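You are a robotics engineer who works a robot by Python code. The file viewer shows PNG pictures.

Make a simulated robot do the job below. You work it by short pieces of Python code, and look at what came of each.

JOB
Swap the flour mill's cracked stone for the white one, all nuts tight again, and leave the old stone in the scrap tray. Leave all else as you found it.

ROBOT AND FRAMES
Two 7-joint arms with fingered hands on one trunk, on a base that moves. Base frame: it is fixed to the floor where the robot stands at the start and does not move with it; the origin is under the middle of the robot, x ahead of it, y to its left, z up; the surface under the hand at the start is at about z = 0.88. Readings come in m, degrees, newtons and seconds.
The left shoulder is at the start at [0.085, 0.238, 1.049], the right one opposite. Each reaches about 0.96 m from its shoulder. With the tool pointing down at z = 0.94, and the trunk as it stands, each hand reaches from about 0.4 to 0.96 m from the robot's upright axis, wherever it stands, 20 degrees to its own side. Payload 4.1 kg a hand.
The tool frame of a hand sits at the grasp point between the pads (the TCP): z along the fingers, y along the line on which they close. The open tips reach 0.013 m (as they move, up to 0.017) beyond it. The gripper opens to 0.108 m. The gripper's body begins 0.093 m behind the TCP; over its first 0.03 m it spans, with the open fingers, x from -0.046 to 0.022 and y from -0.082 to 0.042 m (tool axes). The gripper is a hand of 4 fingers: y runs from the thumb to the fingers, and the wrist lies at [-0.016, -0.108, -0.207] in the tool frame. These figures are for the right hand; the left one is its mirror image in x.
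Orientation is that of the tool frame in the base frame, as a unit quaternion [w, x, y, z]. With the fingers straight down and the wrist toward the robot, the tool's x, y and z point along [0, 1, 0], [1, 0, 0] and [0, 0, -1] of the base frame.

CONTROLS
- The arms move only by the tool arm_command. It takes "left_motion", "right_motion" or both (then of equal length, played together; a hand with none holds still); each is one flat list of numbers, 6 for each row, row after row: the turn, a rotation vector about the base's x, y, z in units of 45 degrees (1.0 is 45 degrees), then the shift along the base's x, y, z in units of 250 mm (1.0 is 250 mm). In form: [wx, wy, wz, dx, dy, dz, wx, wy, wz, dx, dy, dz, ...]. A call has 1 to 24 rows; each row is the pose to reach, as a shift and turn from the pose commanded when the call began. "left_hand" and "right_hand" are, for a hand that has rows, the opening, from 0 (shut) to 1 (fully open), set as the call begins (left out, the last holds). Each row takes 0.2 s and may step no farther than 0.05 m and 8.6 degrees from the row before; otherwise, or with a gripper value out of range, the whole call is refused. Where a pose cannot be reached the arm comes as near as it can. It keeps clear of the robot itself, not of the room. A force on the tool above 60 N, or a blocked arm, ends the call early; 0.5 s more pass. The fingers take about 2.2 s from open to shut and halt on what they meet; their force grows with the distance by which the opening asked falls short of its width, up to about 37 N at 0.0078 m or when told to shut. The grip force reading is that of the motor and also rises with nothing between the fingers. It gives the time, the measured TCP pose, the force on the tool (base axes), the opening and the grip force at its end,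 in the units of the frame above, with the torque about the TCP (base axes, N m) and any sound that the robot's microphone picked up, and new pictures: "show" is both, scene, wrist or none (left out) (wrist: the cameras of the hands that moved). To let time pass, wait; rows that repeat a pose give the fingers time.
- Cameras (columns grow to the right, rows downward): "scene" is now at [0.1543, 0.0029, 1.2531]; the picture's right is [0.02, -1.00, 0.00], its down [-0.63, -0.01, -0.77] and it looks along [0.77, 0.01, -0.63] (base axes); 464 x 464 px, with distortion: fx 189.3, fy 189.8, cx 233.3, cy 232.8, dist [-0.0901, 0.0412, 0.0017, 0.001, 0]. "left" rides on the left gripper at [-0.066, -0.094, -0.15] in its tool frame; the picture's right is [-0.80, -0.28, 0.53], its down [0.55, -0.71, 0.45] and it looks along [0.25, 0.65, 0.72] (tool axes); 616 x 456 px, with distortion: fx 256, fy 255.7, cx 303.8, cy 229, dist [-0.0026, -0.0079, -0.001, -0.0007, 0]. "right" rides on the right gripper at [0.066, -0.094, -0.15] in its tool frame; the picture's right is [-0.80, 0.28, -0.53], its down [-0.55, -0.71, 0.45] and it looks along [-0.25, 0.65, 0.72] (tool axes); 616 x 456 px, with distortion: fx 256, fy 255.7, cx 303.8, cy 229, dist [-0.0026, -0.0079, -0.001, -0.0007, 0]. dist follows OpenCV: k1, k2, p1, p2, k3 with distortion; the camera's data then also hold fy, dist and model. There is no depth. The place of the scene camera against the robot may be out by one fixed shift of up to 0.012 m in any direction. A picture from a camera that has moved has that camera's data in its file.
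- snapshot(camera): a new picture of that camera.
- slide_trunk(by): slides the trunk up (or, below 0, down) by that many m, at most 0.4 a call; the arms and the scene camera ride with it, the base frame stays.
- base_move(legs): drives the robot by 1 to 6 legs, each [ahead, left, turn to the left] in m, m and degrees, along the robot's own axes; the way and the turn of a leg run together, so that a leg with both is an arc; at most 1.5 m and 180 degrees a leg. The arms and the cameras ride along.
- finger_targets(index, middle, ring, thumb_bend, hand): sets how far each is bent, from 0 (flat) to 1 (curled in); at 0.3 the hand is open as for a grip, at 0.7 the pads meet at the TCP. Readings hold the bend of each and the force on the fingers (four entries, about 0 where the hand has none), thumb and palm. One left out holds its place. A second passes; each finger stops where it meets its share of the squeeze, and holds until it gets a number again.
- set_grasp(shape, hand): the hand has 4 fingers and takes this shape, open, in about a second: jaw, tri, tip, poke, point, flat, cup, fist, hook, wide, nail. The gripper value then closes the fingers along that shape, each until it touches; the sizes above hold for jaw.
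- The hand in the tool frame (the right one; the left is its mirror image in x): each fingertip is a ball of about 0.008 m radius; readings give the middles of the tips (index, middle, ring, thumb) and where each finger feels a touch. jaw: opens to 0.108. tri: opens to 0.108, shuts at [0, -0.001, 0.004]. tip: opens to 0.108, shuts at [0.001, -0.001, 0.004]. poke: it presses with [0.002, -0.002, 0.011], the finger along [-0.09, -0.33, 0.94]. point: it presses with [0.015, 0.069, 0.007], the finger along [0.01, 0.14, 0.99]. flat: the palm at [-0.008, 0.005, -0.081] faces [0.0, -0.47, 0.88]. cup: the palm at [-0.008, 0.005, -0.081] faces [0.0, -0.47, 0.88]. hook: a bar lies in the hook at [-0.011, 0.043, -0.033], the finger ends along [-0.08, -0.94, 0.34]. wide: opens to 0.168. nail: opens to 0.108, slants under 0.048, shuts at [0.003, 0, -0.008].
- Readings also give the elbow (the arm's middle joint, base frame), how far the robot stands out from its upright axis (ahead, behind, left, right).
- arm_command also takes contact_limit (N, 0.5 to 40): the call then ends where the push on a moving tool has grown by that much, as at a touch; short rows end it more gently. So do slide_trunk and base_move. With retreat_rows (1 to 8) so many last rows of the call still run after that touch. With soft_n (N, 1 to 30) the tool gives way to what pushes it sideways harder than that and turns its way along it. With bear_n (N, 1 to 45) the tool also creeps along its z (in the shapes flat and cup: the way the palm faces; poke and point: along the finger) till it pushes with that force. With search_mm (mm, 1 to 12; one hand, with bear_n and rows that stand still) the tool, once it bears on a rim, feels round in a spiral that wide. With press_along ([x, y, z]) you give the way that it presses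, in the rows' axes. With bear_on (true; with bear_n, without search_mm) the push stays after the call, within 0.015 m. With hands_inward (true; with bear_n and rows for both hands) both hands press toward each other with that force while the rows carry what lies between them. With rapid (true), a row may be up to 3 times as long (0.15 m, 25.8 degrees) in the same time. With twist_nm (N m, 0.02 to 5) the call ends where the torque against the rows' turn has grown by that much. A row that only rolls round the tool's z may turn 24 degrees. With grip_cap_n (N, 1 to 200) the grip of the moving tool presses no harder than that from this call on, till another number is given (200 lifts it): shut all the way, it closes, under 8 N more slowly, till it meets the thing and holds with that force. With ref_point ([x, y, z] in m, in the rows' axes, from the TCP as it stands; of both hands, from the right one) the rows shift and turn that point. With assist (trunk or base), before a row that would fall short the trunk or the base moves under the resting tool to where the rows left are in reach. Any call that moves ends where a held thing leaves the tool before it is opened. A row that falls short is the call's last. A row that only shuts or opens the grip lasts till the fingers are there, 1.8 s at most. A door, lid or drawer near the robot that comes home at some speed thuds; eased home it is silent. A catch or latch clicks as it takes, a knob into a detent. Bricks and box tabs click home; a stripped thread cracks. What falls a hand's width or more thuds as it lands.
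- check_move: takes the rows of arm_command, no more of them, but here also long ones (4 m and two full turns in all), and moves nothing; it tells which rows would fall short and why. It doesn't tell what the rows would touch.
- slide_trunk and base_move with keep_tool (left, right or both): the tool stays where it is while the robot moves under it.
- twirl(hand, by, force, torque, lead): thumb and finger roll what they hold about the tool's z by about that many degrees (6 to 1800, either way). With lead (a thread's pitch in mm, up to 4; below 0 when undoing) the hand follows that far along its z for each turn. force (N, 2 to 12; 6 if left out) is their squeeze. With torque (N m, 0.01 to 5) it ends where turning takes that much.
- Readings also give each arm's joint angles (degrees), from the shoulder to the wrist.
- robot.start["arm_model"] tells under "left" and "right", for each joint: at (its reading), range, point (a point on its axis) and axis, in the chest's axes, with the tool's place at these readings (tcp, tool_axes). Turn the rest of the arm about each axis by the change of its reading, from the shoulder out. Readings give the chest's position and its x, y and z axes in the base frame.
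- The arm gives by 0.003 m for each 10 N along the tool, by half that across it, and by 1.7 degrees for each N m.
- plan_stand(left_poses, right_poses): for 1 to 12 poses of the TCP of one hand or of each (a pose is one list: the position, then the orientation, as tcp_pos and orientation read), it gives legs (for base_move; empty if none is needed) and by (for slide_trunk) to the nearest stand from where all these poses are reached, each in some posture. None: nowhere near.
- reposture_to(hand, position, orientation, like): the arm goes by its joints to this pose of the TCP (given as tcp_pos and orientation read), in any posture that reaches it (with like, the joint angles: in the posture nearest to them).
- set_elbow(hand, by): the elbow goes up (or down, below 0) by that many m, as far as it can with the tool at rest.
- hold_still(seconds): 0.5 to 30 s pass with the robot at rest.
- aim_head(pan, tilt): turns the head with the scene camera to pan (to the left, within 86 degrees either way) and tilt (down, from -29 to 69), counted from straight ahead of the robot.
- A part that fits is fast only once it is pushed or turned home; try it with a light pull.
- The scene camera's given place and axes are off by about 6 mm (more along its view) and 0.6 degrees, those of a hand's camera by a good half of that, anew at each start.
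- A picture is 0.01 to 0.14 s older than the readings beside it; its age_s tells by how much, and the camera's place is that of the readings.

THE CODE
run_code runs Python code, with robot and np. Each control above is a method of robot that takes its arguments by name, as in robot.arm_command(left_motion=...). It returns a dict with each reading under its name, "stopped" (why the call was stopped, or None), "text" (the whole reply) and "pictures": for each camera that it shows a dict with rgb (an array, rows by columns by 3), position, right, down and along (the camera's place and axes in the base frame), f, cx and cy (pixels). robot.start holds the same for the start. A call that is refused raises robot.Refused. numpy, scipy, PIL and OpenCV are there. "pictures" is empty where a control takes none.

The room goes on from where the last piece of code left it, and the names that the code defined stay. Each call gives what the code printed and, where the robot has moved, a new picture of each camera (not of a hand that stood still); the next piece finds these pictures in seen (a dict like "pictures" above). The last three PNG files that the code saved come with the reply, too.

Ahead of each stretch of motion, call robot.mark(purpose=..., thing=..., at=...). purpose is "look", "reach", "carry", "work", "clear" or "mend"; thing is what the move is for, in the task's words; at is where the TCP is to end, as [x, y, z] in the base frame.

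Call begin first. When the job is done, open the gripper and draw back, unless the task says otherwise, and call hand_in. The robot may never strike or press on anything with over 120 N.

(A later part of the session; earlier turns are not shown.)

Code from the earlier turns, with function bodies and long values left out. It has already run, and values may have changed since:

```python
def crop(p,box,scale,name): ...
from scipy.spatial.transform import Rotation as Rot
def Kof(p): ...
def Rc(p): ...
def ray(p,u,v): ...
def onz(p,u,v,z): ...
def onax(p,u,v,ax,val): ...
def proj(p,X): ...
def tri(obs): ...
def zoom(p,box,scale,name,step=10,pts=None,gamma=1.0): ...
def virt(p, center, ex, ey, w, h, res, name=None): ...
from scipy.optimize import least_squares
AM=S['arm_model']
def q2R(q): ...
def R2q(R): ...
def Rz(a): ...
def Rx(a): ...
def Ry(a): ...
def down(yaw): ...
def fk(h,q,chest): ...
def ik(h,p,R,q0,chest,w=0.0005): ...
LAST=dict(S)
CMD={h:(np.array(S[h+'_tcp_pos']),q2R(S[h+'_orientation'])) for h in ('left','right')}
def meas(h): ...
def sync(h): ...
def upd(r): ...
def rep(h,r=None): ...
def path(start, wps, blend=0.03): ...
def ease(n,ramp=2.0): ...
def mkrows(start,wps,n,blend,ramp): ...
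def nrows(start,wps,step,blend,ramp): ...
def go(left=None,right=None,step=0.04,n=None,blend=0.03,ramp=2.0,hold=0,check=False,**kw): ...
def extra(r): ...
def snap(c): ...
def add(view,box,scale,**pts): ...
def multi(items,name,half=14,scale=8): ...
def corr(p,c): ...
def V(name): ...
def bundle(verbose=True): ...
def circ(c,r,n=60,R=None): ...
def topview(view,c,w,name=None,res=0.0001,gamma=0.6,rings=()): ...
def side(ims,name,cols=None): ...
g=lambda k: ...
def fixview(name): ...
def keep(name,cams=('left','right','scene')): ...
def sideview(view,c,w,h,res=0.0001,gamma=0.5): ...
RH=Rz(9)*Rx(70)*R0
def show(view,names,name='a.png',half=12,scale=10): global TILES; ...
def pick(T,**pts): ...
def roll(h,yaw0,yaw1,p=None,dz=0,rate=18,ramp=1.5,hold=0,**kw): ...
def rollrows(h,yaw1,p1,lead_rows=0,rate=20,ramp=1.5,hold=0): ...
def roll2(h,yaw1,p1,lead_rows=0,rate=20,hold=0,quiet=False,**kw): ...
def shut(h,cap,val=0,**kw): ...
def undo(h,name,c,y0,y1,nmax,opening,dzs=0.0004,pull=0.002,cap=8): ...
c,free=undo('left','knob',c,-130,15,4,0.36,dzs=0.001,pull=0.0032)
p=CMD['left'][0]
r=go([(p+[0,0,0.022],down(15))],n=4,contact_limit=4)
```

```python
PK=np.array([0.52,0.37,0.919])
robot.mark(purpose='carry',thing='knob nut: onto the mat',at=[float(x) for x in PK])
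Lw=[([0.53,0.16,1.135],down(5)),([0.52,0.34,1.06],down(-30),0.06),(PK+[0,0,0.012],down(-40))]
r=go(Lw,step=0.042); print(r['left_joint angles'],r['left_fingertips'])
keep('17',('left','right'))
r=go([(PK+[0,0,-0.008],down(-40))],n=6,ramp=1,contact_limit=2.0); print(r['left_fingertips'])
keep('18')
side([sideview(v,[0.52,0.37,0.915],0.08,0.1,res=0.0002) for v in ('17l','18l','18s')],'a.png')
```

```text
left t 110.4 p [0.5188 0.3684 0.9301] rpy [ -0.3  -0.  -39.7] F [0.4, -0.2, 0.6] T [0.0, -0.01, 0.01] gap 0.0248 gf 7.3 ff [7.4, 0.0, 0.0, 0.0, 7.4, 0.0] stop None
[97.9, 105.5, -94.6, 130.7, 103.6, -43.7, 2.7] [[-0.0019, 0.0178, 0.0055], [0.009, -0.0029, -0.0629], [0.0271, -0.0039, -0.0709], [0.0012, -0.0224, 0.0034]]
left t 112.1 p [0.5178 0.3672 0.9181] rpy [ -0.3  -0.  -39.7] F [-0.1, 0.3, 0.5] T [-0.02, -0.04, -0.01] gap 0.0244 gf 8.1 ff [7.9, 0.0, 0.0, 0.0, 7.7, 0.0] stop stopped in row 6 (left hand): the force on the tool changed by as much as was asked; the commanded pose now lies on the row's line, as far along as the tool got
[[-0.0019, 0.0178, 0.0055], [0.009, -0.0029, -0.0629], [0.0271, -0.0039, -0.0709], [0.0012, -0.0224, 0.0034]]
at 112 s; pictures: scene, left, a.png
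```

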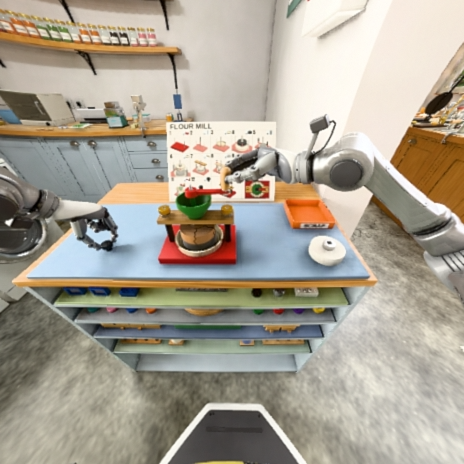

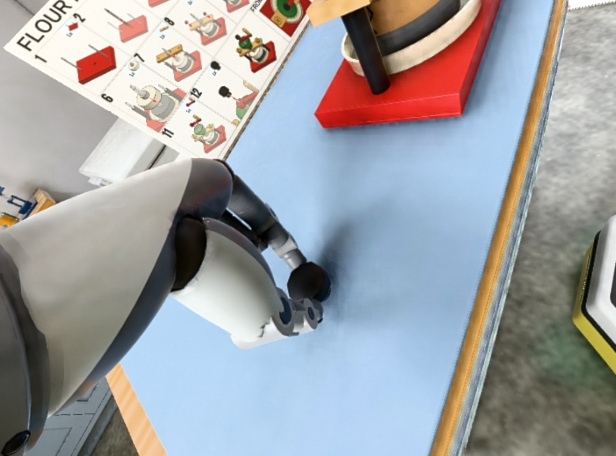

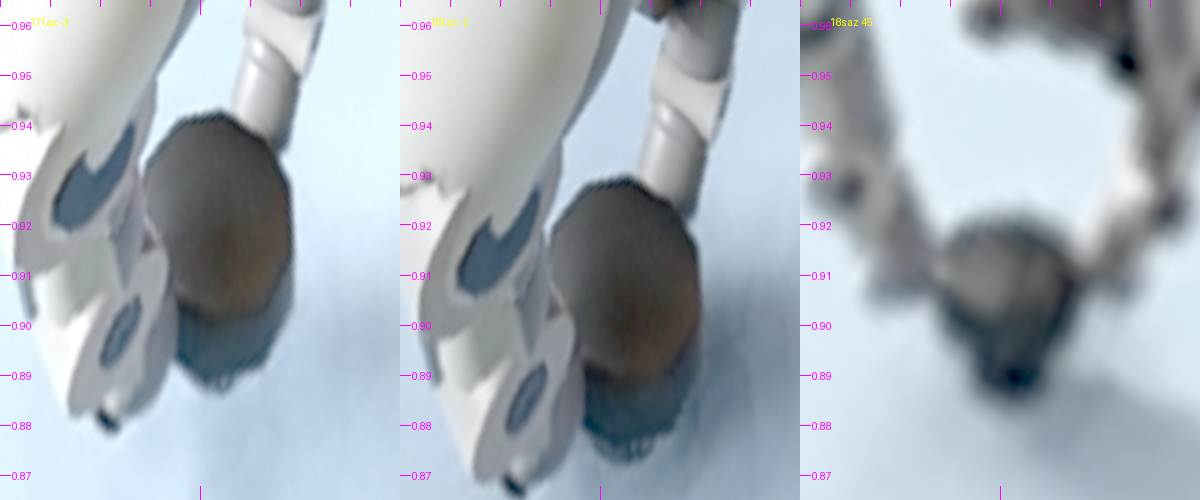

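```python
robot.mark(purpose='clear',thing='knob nut',at=[0.52,0.26,1.10])
p=CMD['left'][0]
r=upd(robot.arm_command(left_motion=[0.]*6,left_hand=0.45)); rep('left')
keep('19',('left',))
r=go([(p+[0,0,0.05],down(-40)),([0.525,0.25,1.10],down(-45))]); extra(r)
keep('20')
side([topview('19l',[0.518,0.368,0.917],0.06,rings=[0.015]),sideview('20s',[0.52,0.37,0.915],0.08,0.1,res=0.0002)],'a.png')
```

```text
left t 114.0 p [0.5178 0.3673 0.918 ] rpy [ -0.3  -0.  -39.7] F [-0.5, 0.2, -0.4] T [0.01, 0.04, 0.02] gap 0.0471 gf 0.1 ff [0.0, 0.0, 0.0, 0.0, 0.1, 0.1] stop None
left t 116.9 p [0.5271 0.2515 1.1007] rpy [  0.1   0.2 -45.2] F [-0.3, 0.7, -0.2] T [0.01, -0.01, 0.0] gap 0.047 gf 0.1 ff [0.0, 0.0, 0.0, 0.0, 0.0, 0.0] stop None
left joints allow a turn about the tool's z of: [170.0, -190.0]
at 117 s; pictures: scene, left, a.png
```

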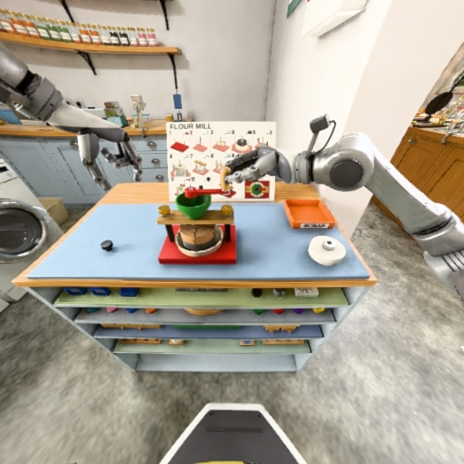

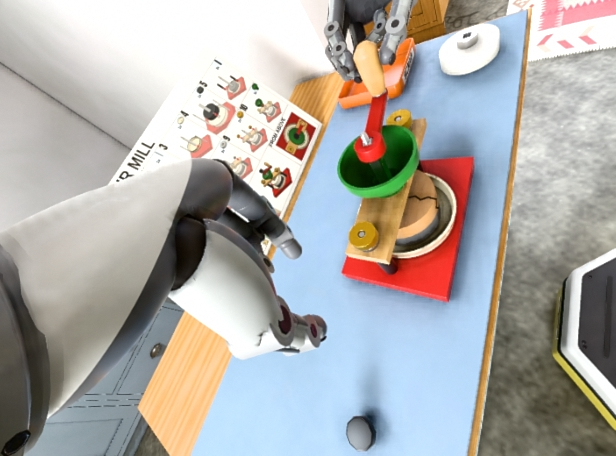

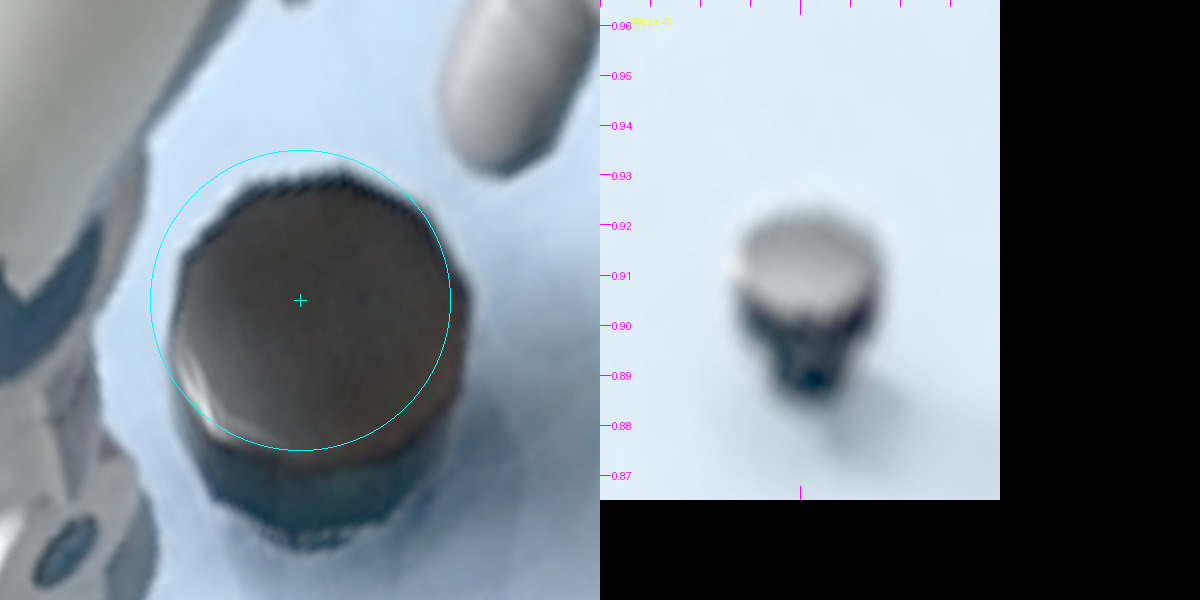

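```python
robot.mark(purpose='carry',thing='crank: off the spindle and onto the mat',at=[0.62,-0.11,0.933])
CRANK0=(CMD['right'][0].copy(),CMD['right'][1]); print(CRANK0[0]); rep('right')
r=go(right=[(CRANK0[0]+[0,0,0.038],RH)],n=7,ramp=1.5,contact_limit=4,grip_cap_n=14); print(r['right_fingertips'])
keep('21')
side([sideview(v,[0.535,0.08,1.09],0.11,0.13,res=0.0002) for v in ('20l','21l','20r','21r')]+[sideview(v,[0.54,0.06,1.09],0.11,0.13,res=0.0002) for v in ('20s','21s')],'a.png',3)
```

```text
[0.5489 0.0174 1.1   ]
right t 116.9 p [0.5476 0.0157 1.1007] rpy [70.  -0.2  8.9] F [0.0, -0.6, 0.4] T [0.0, 0.01, 0.01] gap 0.0171 gf 8.0 ff [3.2, 4.1, 0.0, 0.1, 6.9, 0.1] stop None
right t 119.1 p [0.5488 0.0168 1.1388] rpy [69.9 -0.2  8.8] F [-0.5, -0.5, -1.9] T [-0.04, 0.02, -0.03] gap 0.0161 gf 13.6 ff [5.8, 6.0, 0.0, 0.1, 11.6, 0.0] stop None
[[0.0103, 0.0141, 0.0043], [-0.0102, 0.012, 0.0038], [-0.0284, -0.0035, -0.0713], [-0.0001, -0.0197, 0.0034]]
at 119 s; pictures: scene, right, a.png
```

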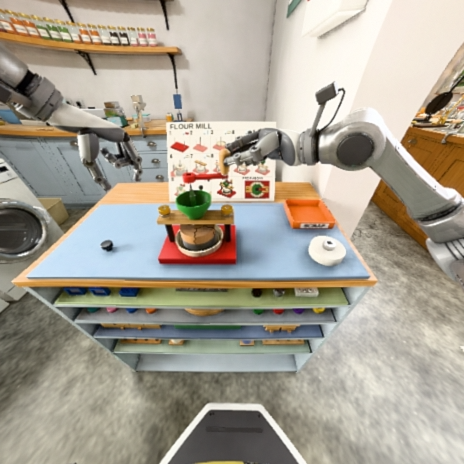

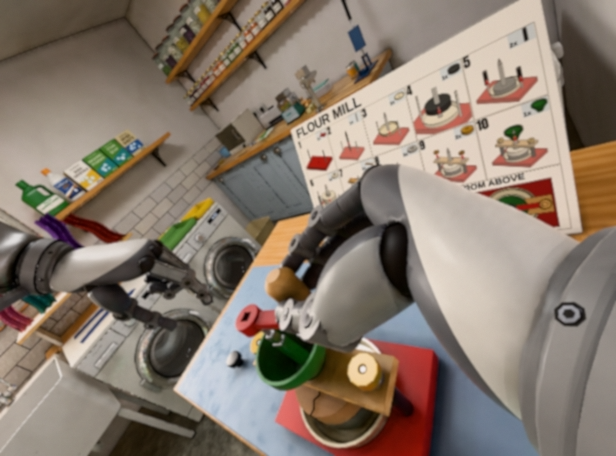

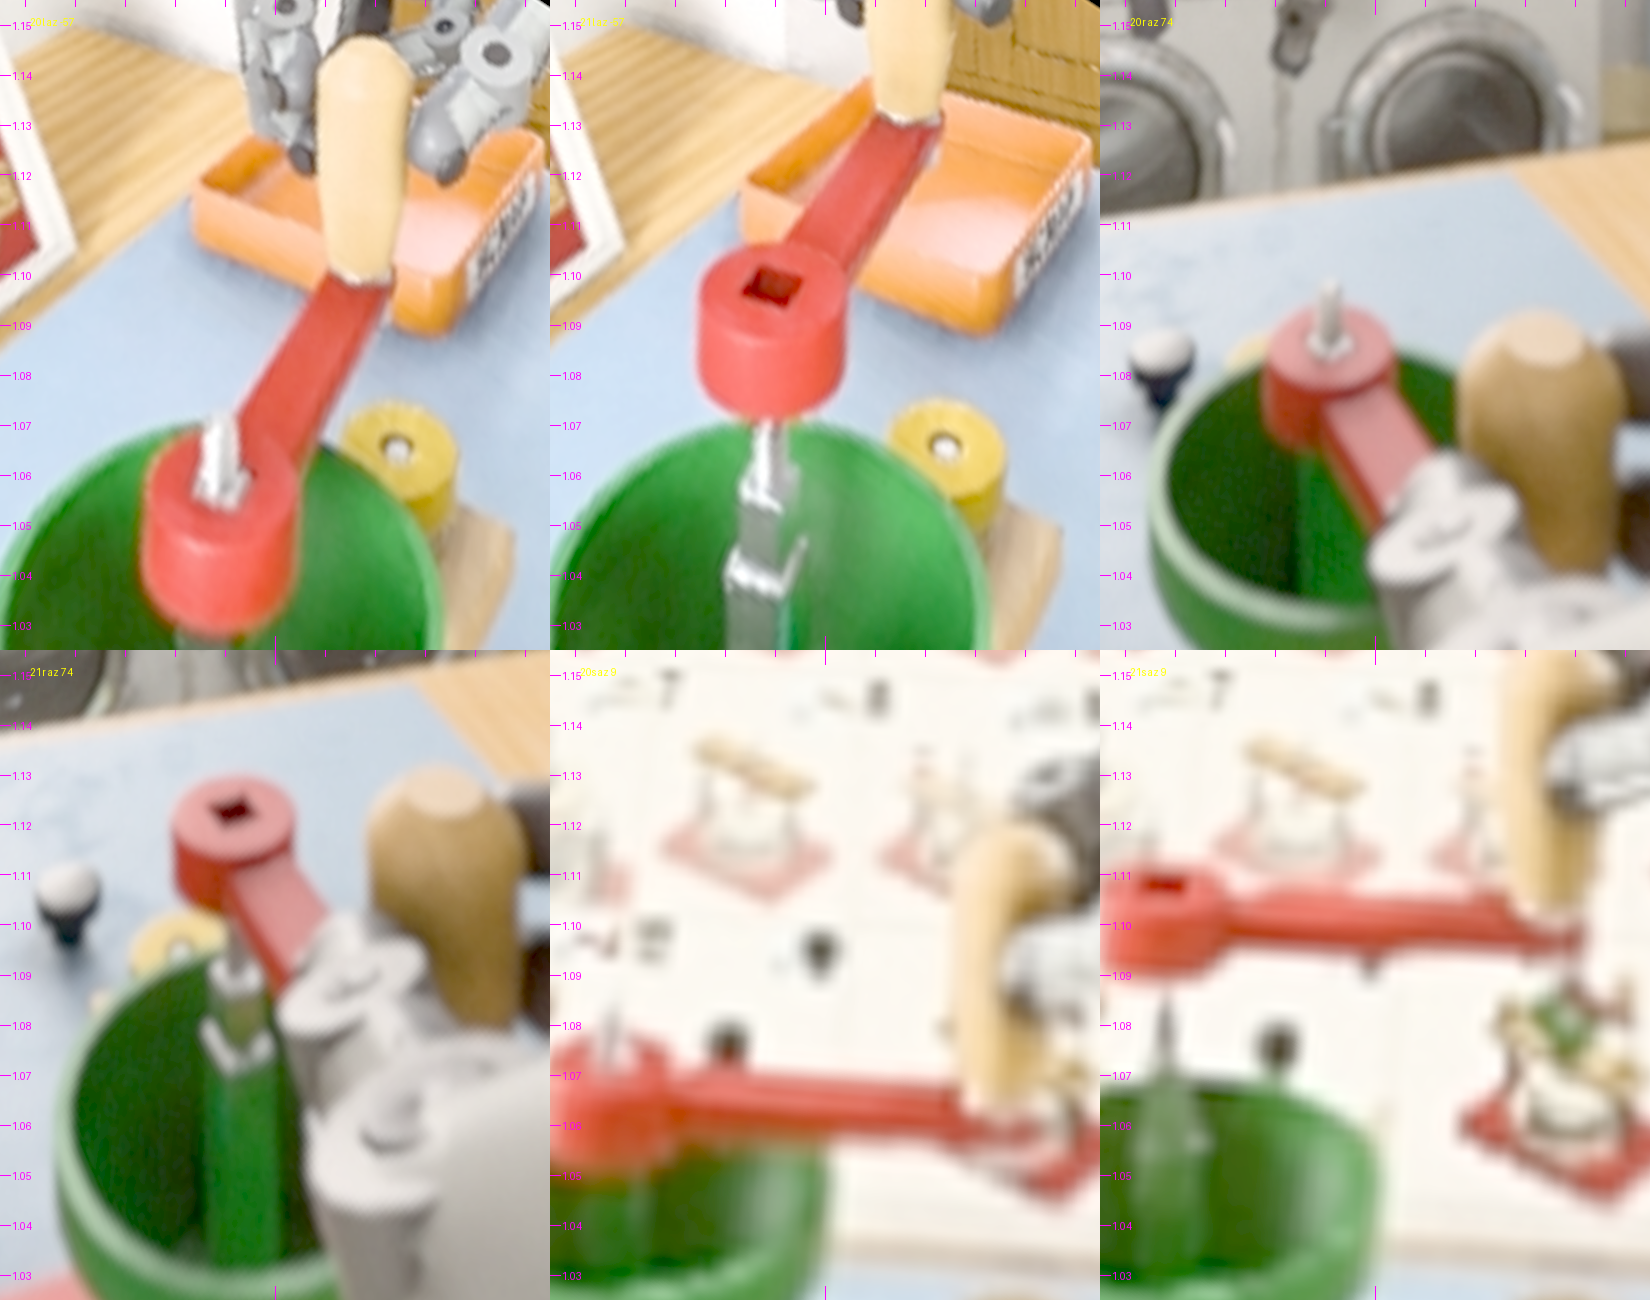

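```python
ch=np.array(LAST['chest position']);q=np.array(LAST['right_joint angles']);print(q,LAST['right_elbow'],fk('right',q,ch)[2][3:])
for p in ([0.69,-0.04,1.0],[0.69,-0.04,0.934]):
    q_,e=ik('right',np.array(p),RH,q,ch); print(np.round(q_),e); print(fk('right',q_,ch)[2][3:])
sc=V('0s')
for u,v,z in [(284,200,0.917),(320,200,0.917),(335,222,0.917),(293,222,0.917),(292,228,0.892),(333,228,0.892)]: print(onz(sc,u,v,z))
zoom(V('21s'),(200,60,464,300),4,'a.png',20,pts=fk('right',q,ch)[2][3:])
```

```text
[ 66.   52.5 -27.8 110.6 -96.1  51.  -94.1] [0.396, -0.4674, 1.0143] [[ 0.3943 -0.4664  1.0168]
 [ 0.455  -0.3989  1.0792]
 [ 0.4659 -0.198   1.1982]
 [ 0.4924 -0.1521  1.1836]]
[  51.   41.  -25.   84.  -85.   49. -137.] 9.862098391070612e-05
[[ 0.3815 -0.4313  0.8985]
 [ 0.483  -0.399   0.9271]
 [ 0.6143 -0.2545  1.0556]
 [ 0.6406 -0.2086  1.0406]]
[  45.   38.  -25.   83.  -84.   46. -144.] 0.00011588943616025253
[[ 0.3616 -0.4245  0.8579]
 [ 0.4662 -0.3938  0.8743]
 [ 0.6143 -0.2545  0.9896]
 [ 0.6406 -0.2086  0.9746]]
[ 0.7574 -0.1798  0.917 ]
[ 0.762  -0.3176  0.917 ]
[ 0.6251 -0.3191  0.917 ]
[ 0.6223 -0.1817  0.917 ]
[ 0.6233 -0.1838  0.892 ]
[ 0.6257 -0.3213  0.892 ]
at 119 s; pictures: a.png
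```

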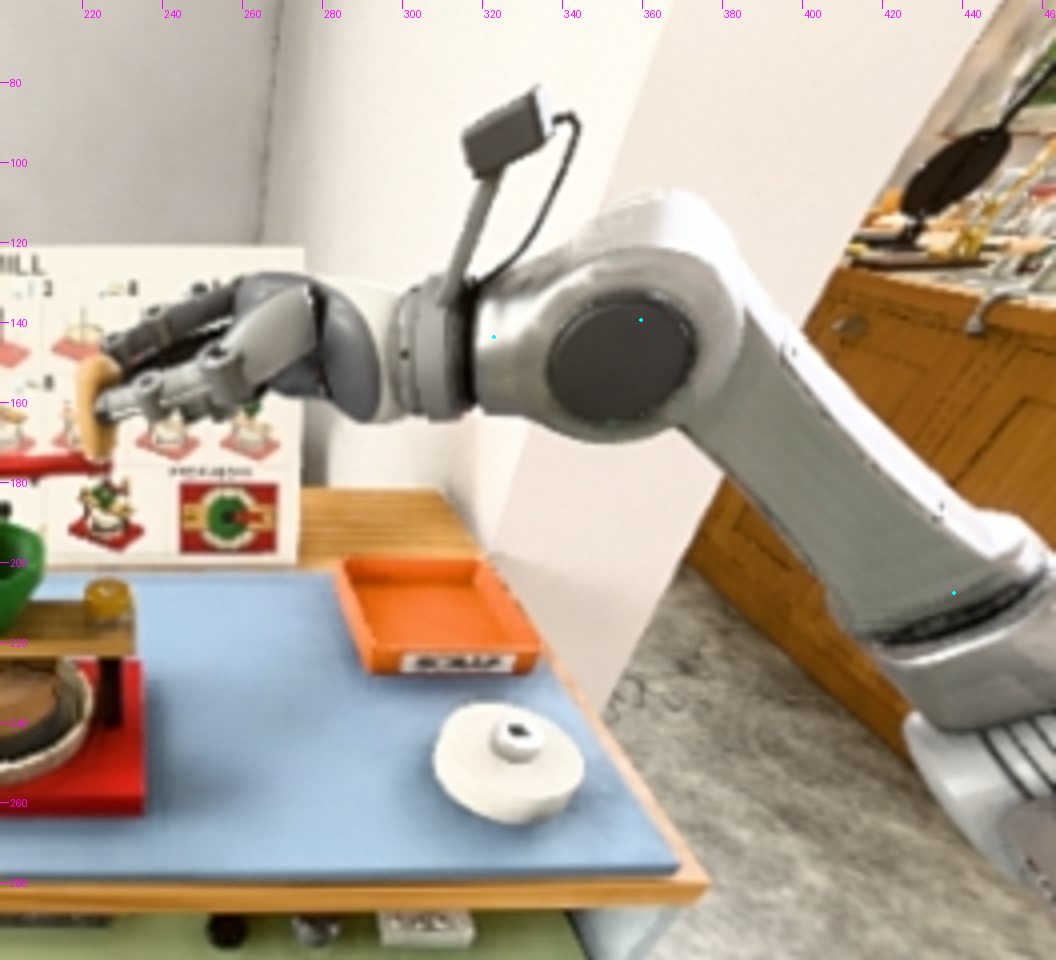

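```python
def ik_el(h,p,R,q0,chest,ez):
    rg=np.array(AM[h]['range']); q0=np.clip(q0,rg[:,0]+.1,rg[:,1]-.1)
    def f(q):
        a,b,pts=fk(h,q,chest)
        return np.r_[(a-p)*100,(b*R.inv()).as_rotvec()*20,(pts[3,2]-ez)*5,0.0002*(q-q0)]
    r=least_squares(f,q0,bounds=(rg[:,0],rg[:,1]))
    return r.x,np.linalg.norm(r.fun[:6])
for p,a in (([0.69,-0.04,0.934],0),([0.69,-0.04,0.934],-15),([0.66,-0.09,0.934],-35),([0.60,-0.11,0.934],-45),([0.70,0.0,0.934],0)):
    for ez in (0.97,1.05,1.12):
        q_,e=ik_el('right',np.array(p),Rz(a)*RH,q,ch,ez); pts=fk('right',q_,ch)[2]
        print(p,a,np.round(q_),round(e,2),np.round(pts[3],2),np.round(pts[4],2),np.round(pts[5],2))
```

```text
[0.69, -0.04, 0.934] 0 [  59.   55.  -62.   87.  -45.   21. -162.] 0.0 [ 0.37 -0.48  0.97] [ 0.47 -0.43  0.95] [ 0.61 -0.25  0.99]
[0.69, -0.04, 0.934] 0 [  63.   57.  -69.   90.  -32.   16. -172.] 0.05 [ 0.37 -0.49  0.99] [ 0.47 -0.44  0.97] [ 0.61 -0.25  0.99]
[0.69, -0.04, 0.934] 0 [  63.   57.  -70.   90.  -32.   16. -172.] 0.1 [ 0.37 -0.49  0.99] [ 0.47 -0.44  0.97] [ 0.61 -0.25  0.99]
[0.69, -0.04, 0.934] -15 [  57.   56.  -51.   96. -107.   21.  -97.] 0.0 [ 0.36 -0.49  0.97] [ 0.46 -0.44  0.97] [ 0.56 -0.23  0.99]
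[0.69, -0.04, 0.934] -15 [  72.   62.  -71.   97. -115.   11.  -77.] 0.0 [ 0.37 -0.49  1.05] [ 0.46 -0.43  1.04] [ 0.56 -0.23  0.99]
[0.69, -0.04, 0.934] -15 [  86.   63.  -86.  103. -156.   11.  -26.] 0.0 [ 0.38 -0.48  1.12] [ 0.46 -0.41  1.1 ] [ 0.56 -0.23  0.99]
[0.66, -0.09, 0.934] -35 [  52.   61.  -43.  119. -151.   47.  -48.] 0.0 [ 0.33 -0.52  0.97] [ 0.4  -0.45  0.99] [ 0.47 -0.22  0.99]
[0.66, -0.09, 0.934] -35 [  67.   67.  -62.  121. -158.   44.  -29.] 0.0 [ 0.34 -0.52  1.05] [ 0.41 -0.44  1.05] [ 0.47 -0.22  0.99]
[0.66, -0.09, 0.934] -35 [  80.   69.  -78.  122. -164.   44.  -15.] 0.02 [ 0.35 -0.51  1.11] [ 0.42 -0.43  1.09] [ 0.48 -0.22  0.99]
[0.6, -0.11, 0.934] -45 [  50.   63.  -41.  136. -160.   68.  -35.] 0.0 [ 0.32 -0.53  0.97] [ 0.37 -0.44  0.99] [ 0.39 -0.21  0.99]
[0.6, -0.11, 0.934] -45 [  66.   69.  -61.  137. -163.   67.  -20.] 0.0 [ 0.33 -0.53  1.05] [ 0.38 -0.43  1.05] [ 0.39 -0.21  0.99]
[0.6, -0.11, 0.934] -45 [  73.   70.  -70.  137. -164.   67.  -14.] 0.11 [ 0.34 -0.53  1.08] [ 0.38 -0.43  1.07] [ 0.4  -0.21  0.99]
[0.7, 0.0, 0.934] 0 [  62.   50.  -63.   84.  -50.   19. -157.] 0.0 [ 0.39 -0.45  0.97] [ 0.49 -0.4   0.96] [ 0.62 -0.21  0.99]
[0.7, 0.0, 0.934] 0 [  67.   53.  -74.   88.  -30.   13. -172.] 0.04 [ 0.4  -0.46  1.  ] [ 0.49 -0.4   0.98] [ 0.62 -0.21  0.99]
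[0.7, 0.0, 0.934] 0 [  67.   53.  -74.   88.  -30.   12. -172.] 0.09 [ 0.4  -0.46  1.  ] [ 0.49 -0.4   0.98] [ 0.62 -0.21  0.99]
at 119 s; pictures: none, as the robot has not moved
```

```python
RC=Rz(-40)*RH; PC=np.array([0.62,-0.11,0.934])
robot.mark(purpose='carry',thing='crank: onto the mat',at=[float(x) for x in PC])
r=upd(robot.set_elbow(hand='right',by=0.11)); rep('right'); print(r['right_elbow'],r['right_joint angles']); 
Rw=[([0.58,-0.08,1.135],Rz(-15)*RH,0.04),([0.62,-0.11,1.07],RC,0.04),(PC+[0,0,0.05],RC)]
go(right=Rw,check=True,step=0.035)
```

```text
right t 120.4 p [0.5489 0.0166 1.1388] rpy [70.  -0.2  8.9] F [0.1, -0.4, -1.8] T [-0.1, -0.01, -0.01] gap 0.0161 gf 13.6 ff [5.7, 5.8, 0.0, 0.0, 11.3, 0.1] stop None
[0.3563, -0.5059, 1.1317] [83.4, 67.6, -57.3, 111.3, -83.4, 27.8, -94.3]
11 rows: every row is in reach
right fingertips at the last pose, as now bent (base frame): [[0.635, -0.113, 0.993], [0.63, -0.118, 0.974], [0.576, -0.175, 0.983], [0.603, -0.099, 0.982]]
at 120 s; pictures: scene
```

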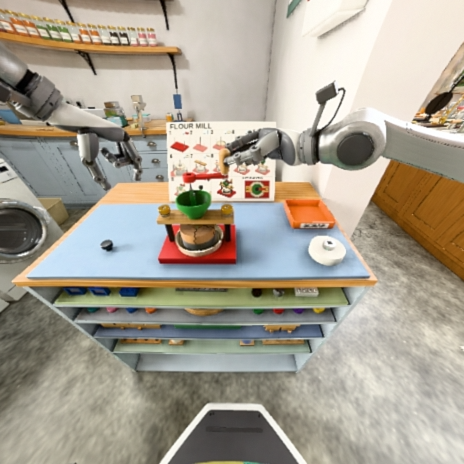

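```python
r=go(right=Rw,step=0.035); print(r['right_elbow'],r['right_joint angles'],r['right_fingertips'])
print(fk('right',np.array(r['right_joint angles']),ch)[2][3:])
keep('22')
zoom(V('22s'),(200,130,464,330),4,'a.png',20)
zoom(V('22r'),(200,230,340,370),6,'b.png',20)
```

```text
right t 123.2 p [ 0.6193 -0.1123  0.9852] rpy [ 69.9  -0.1 -31.5] F [-0.6, 0.8, -2.0] T [-0.05, 0.04, 0.0] gap 0.016 gf 14.3 ff [5.1, 5.6, 0.0, 0.1, 10.4, 0.0] stop None
[0.3185, -0.5437, 1.0795] [68.7, 72.8, -55.6, 131.4, -151.5, 56.6, -27.9] [[0.0103, 0.0141, 0.0043], [-0.0095, 0.0109, 0.0044], [-0.0284, -0.0035, -0.0713], [-0.0001, -0.0197, 0.0034]]
[[ 0.3179 -0.5437  1.0782]
 [ 0.3776 -0.4517  1.0892]
 [ 0.4191 -0.2262  1.0437]
 [ 0.469  -0.2082  1.0291]]
at 123 s; pictures: scene, right, a.png, b.png
```

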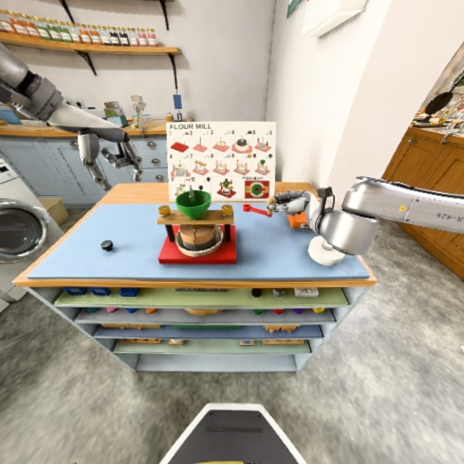

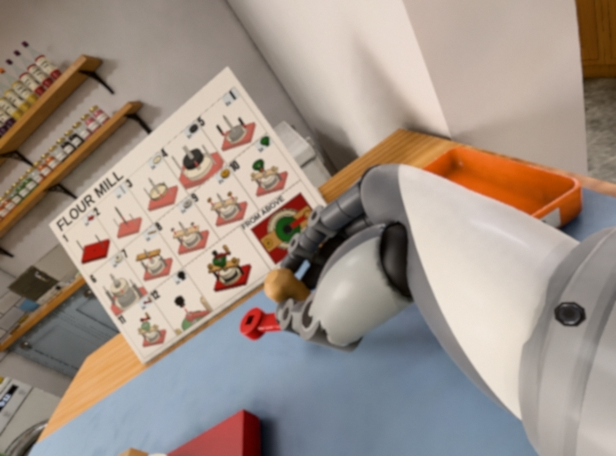

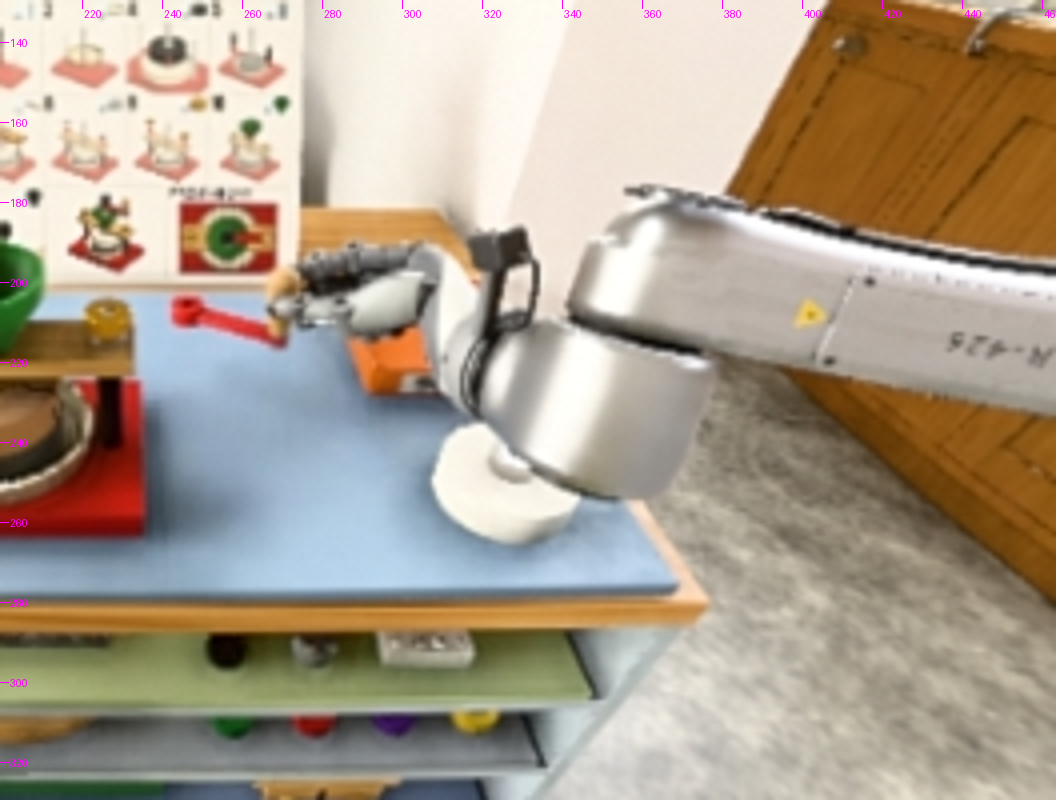

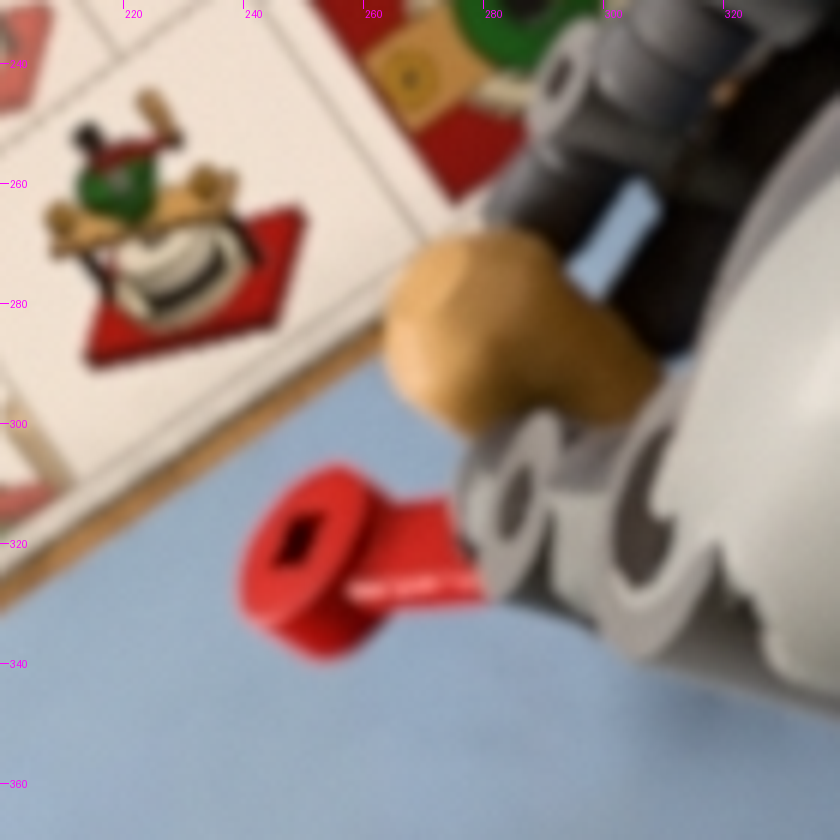

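```python
def fkax(h,q,chest):
    m=AM[h]; R=np.eye(3); ax=[]
    for i in range(7):
        a=np.array(m['axis'][i]);a=a/np.linalg.norm(a); ax.append(R@a); R=R@Rot.from_rotvec(a*np.radians(q[i]-m['at'][i])).as_matrix()
    return np.array(ax)
q=np.array(LAST['right_joint angles']);pts=fk('right',q,ch)[2];ax=fkax('right',q,ch);print(ax[5],ax[6])
Rr=Rot.align_vectors([ax[5]],[[0,0,1]])[0]
sg=np.sign(ax[5][2])
P_=np.vstack([circ(pts[5]-sg*ax[5]*t,0.045,40,Rr) for t in (0.045,)]+[circ(pts[5]+sg*ax[5]*0.04,0.045,40,Rr)])
print(P_[:40].min(0),P_[:40].max(0))
zoom(V('22s'),(280,160,400,280),8,'a.png',20,pts=P_)
```

```text
[-0.3314  0.1626 -0.9294] [ 0.9068  0.3271 -0.266 ]
[ 0.3617 -0.2632  0.9853] [ 0.4466 -0.1746  1.0185]
at 123 s; pictures: a.png
```

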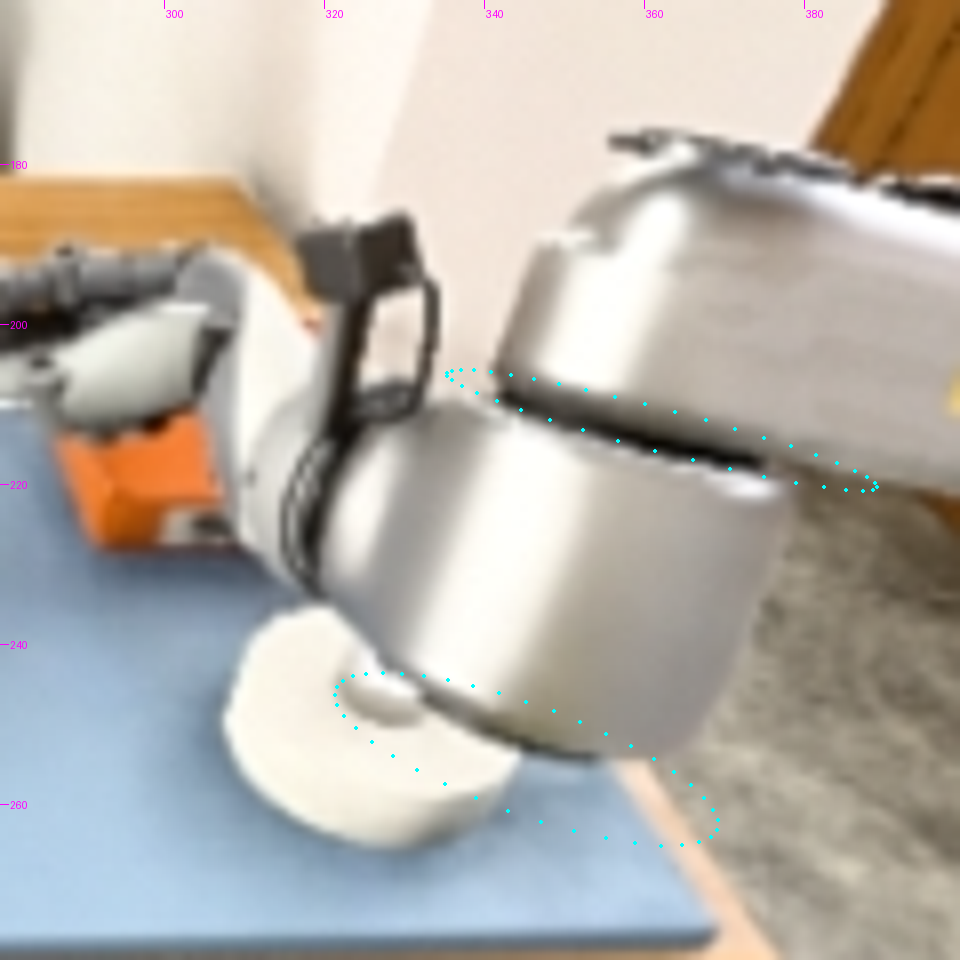

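```python
r=go(right=[(PC+[0,0,0.012],RC)],step=0.02)
r=go(right=[(PC+[0,0,-0.008],RC)],n=6,ramp=1,contact_limit=3); print(r['right_fingertips'],r['right_elbow'])
keep('23')
zoom(V('23r'),(200,230,340,370),6,'b.png',20)
side([sideview(v,[0.64,-0.075,0.92],0.14,0.1,res=0.0002) for v in ('23s','23l')],'a.png')
```

```text
right t 124.1 p [ 0.6184 -0.113   0.9474] rpy [ 70.   -0.2 -31.4] F [-0.1, 0.3, -2.4] T [-0.05, 0.03, 0.01] gap 0.016 gf 14.4 ff [5.0, 5.6, 0.1, 0.0, 10.3, 0.0] stop None
right t 125.6 p [ 0.6199 -0.1126  0.936 ] rpy [ 70.1  -0.1 -31.4] F [-0.8, 0.2, -0.4] T [-0.04, -0.02, -0.02] gap 0.016 gf 14.3 ff [5.6, 4.8, 0.0, 0.1, 10.0, 0.1] stop stopped in row 5 (right hand): the force on the tool changed by as much as was asked; the commanded pose now lies on the row's line, as far along as the tool got
[[0.0103, 0.0141, 0.0043], [-0.0095, 0.0109, 0.0044], [-0.0284, -0.0035, -0.0713], [-0.0009, -0.0185, 0.0025]] [0.3185, -0.5428, 1.0392]
at 126 s; pictures: scene, right, b.png, a.png
```

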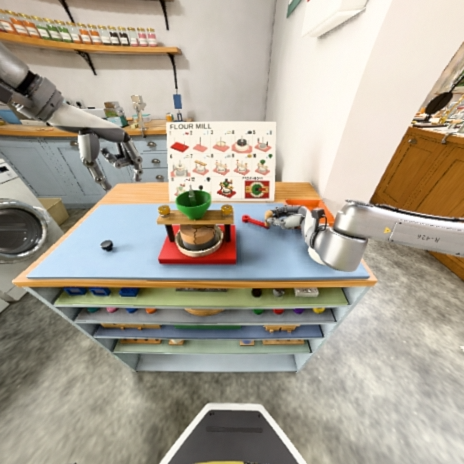

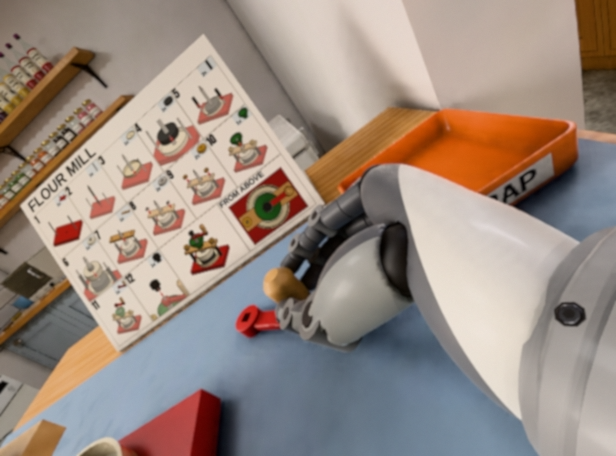

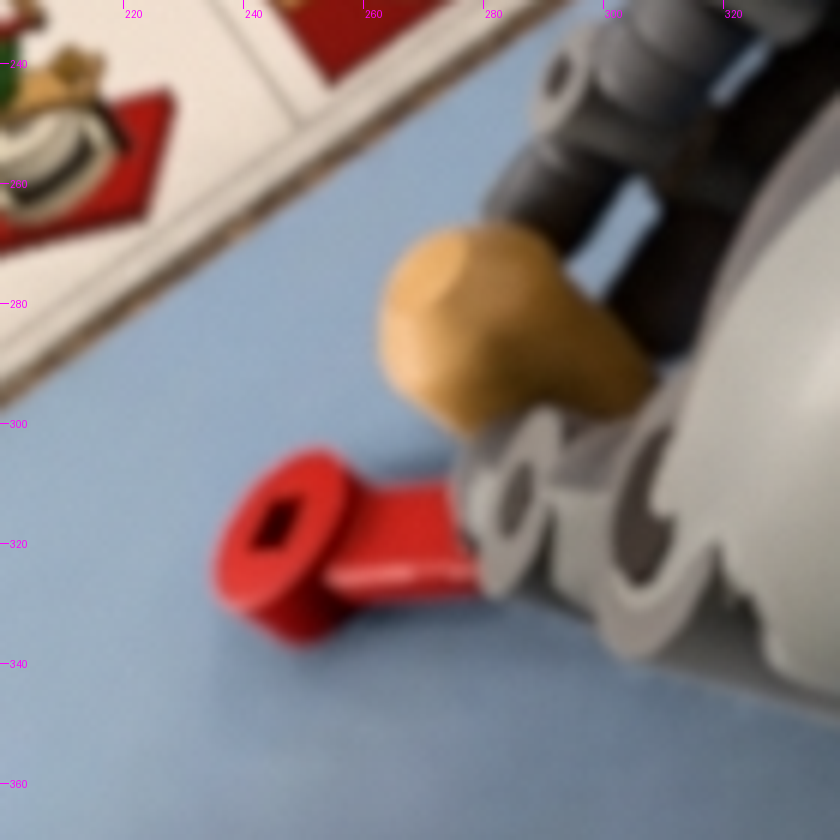

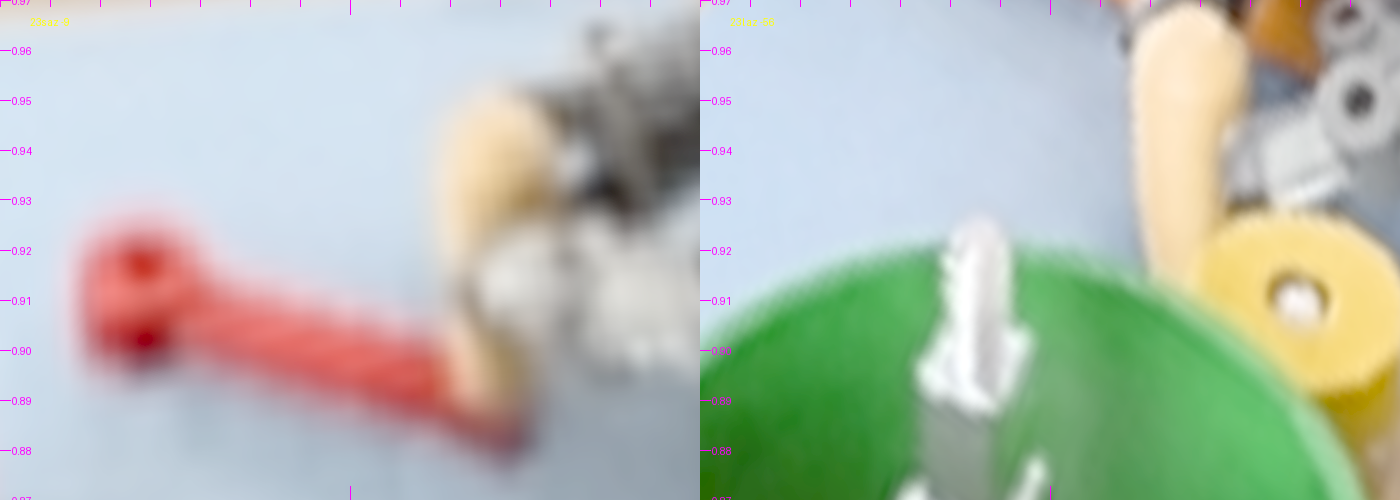

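```python
robot.mark(purpose='clear',thing='crank',at=[0.58,-0.13,1.03])
CRANK1=meas('right')
r=upd(robot.arm_command(right_motion=[0.]*6,right_hand=0.45)); rep('right')
keep('24')
zoom(V('24r'),(200,230,340,370),6,'b.png',20)
side([topview(v,[0.533,0.102,1.05],0.11,res=0.0002,rings=[0.041]) for v in ('24l','21r')]+[sideview(v,[0.533,0.102,1.03],0.11,0.11,res=0.0002) for v in ('24l','24s','21r')],'a.png',3)
```

```text
right t 127.5 p [ 0.6176 -0.112   0.9364] rpy [ 70.1  -0.1 -31.4] F [-1.2, -0.5, 0.1] T [0.03, 0.01, -0.01] gap 0.048 gf 0.0 ff [0.0, 0.1, 0.4, 0.0, 0.0, 0.0] stop None
at 128 s; pictures: scene, right, b.png, a.png
```

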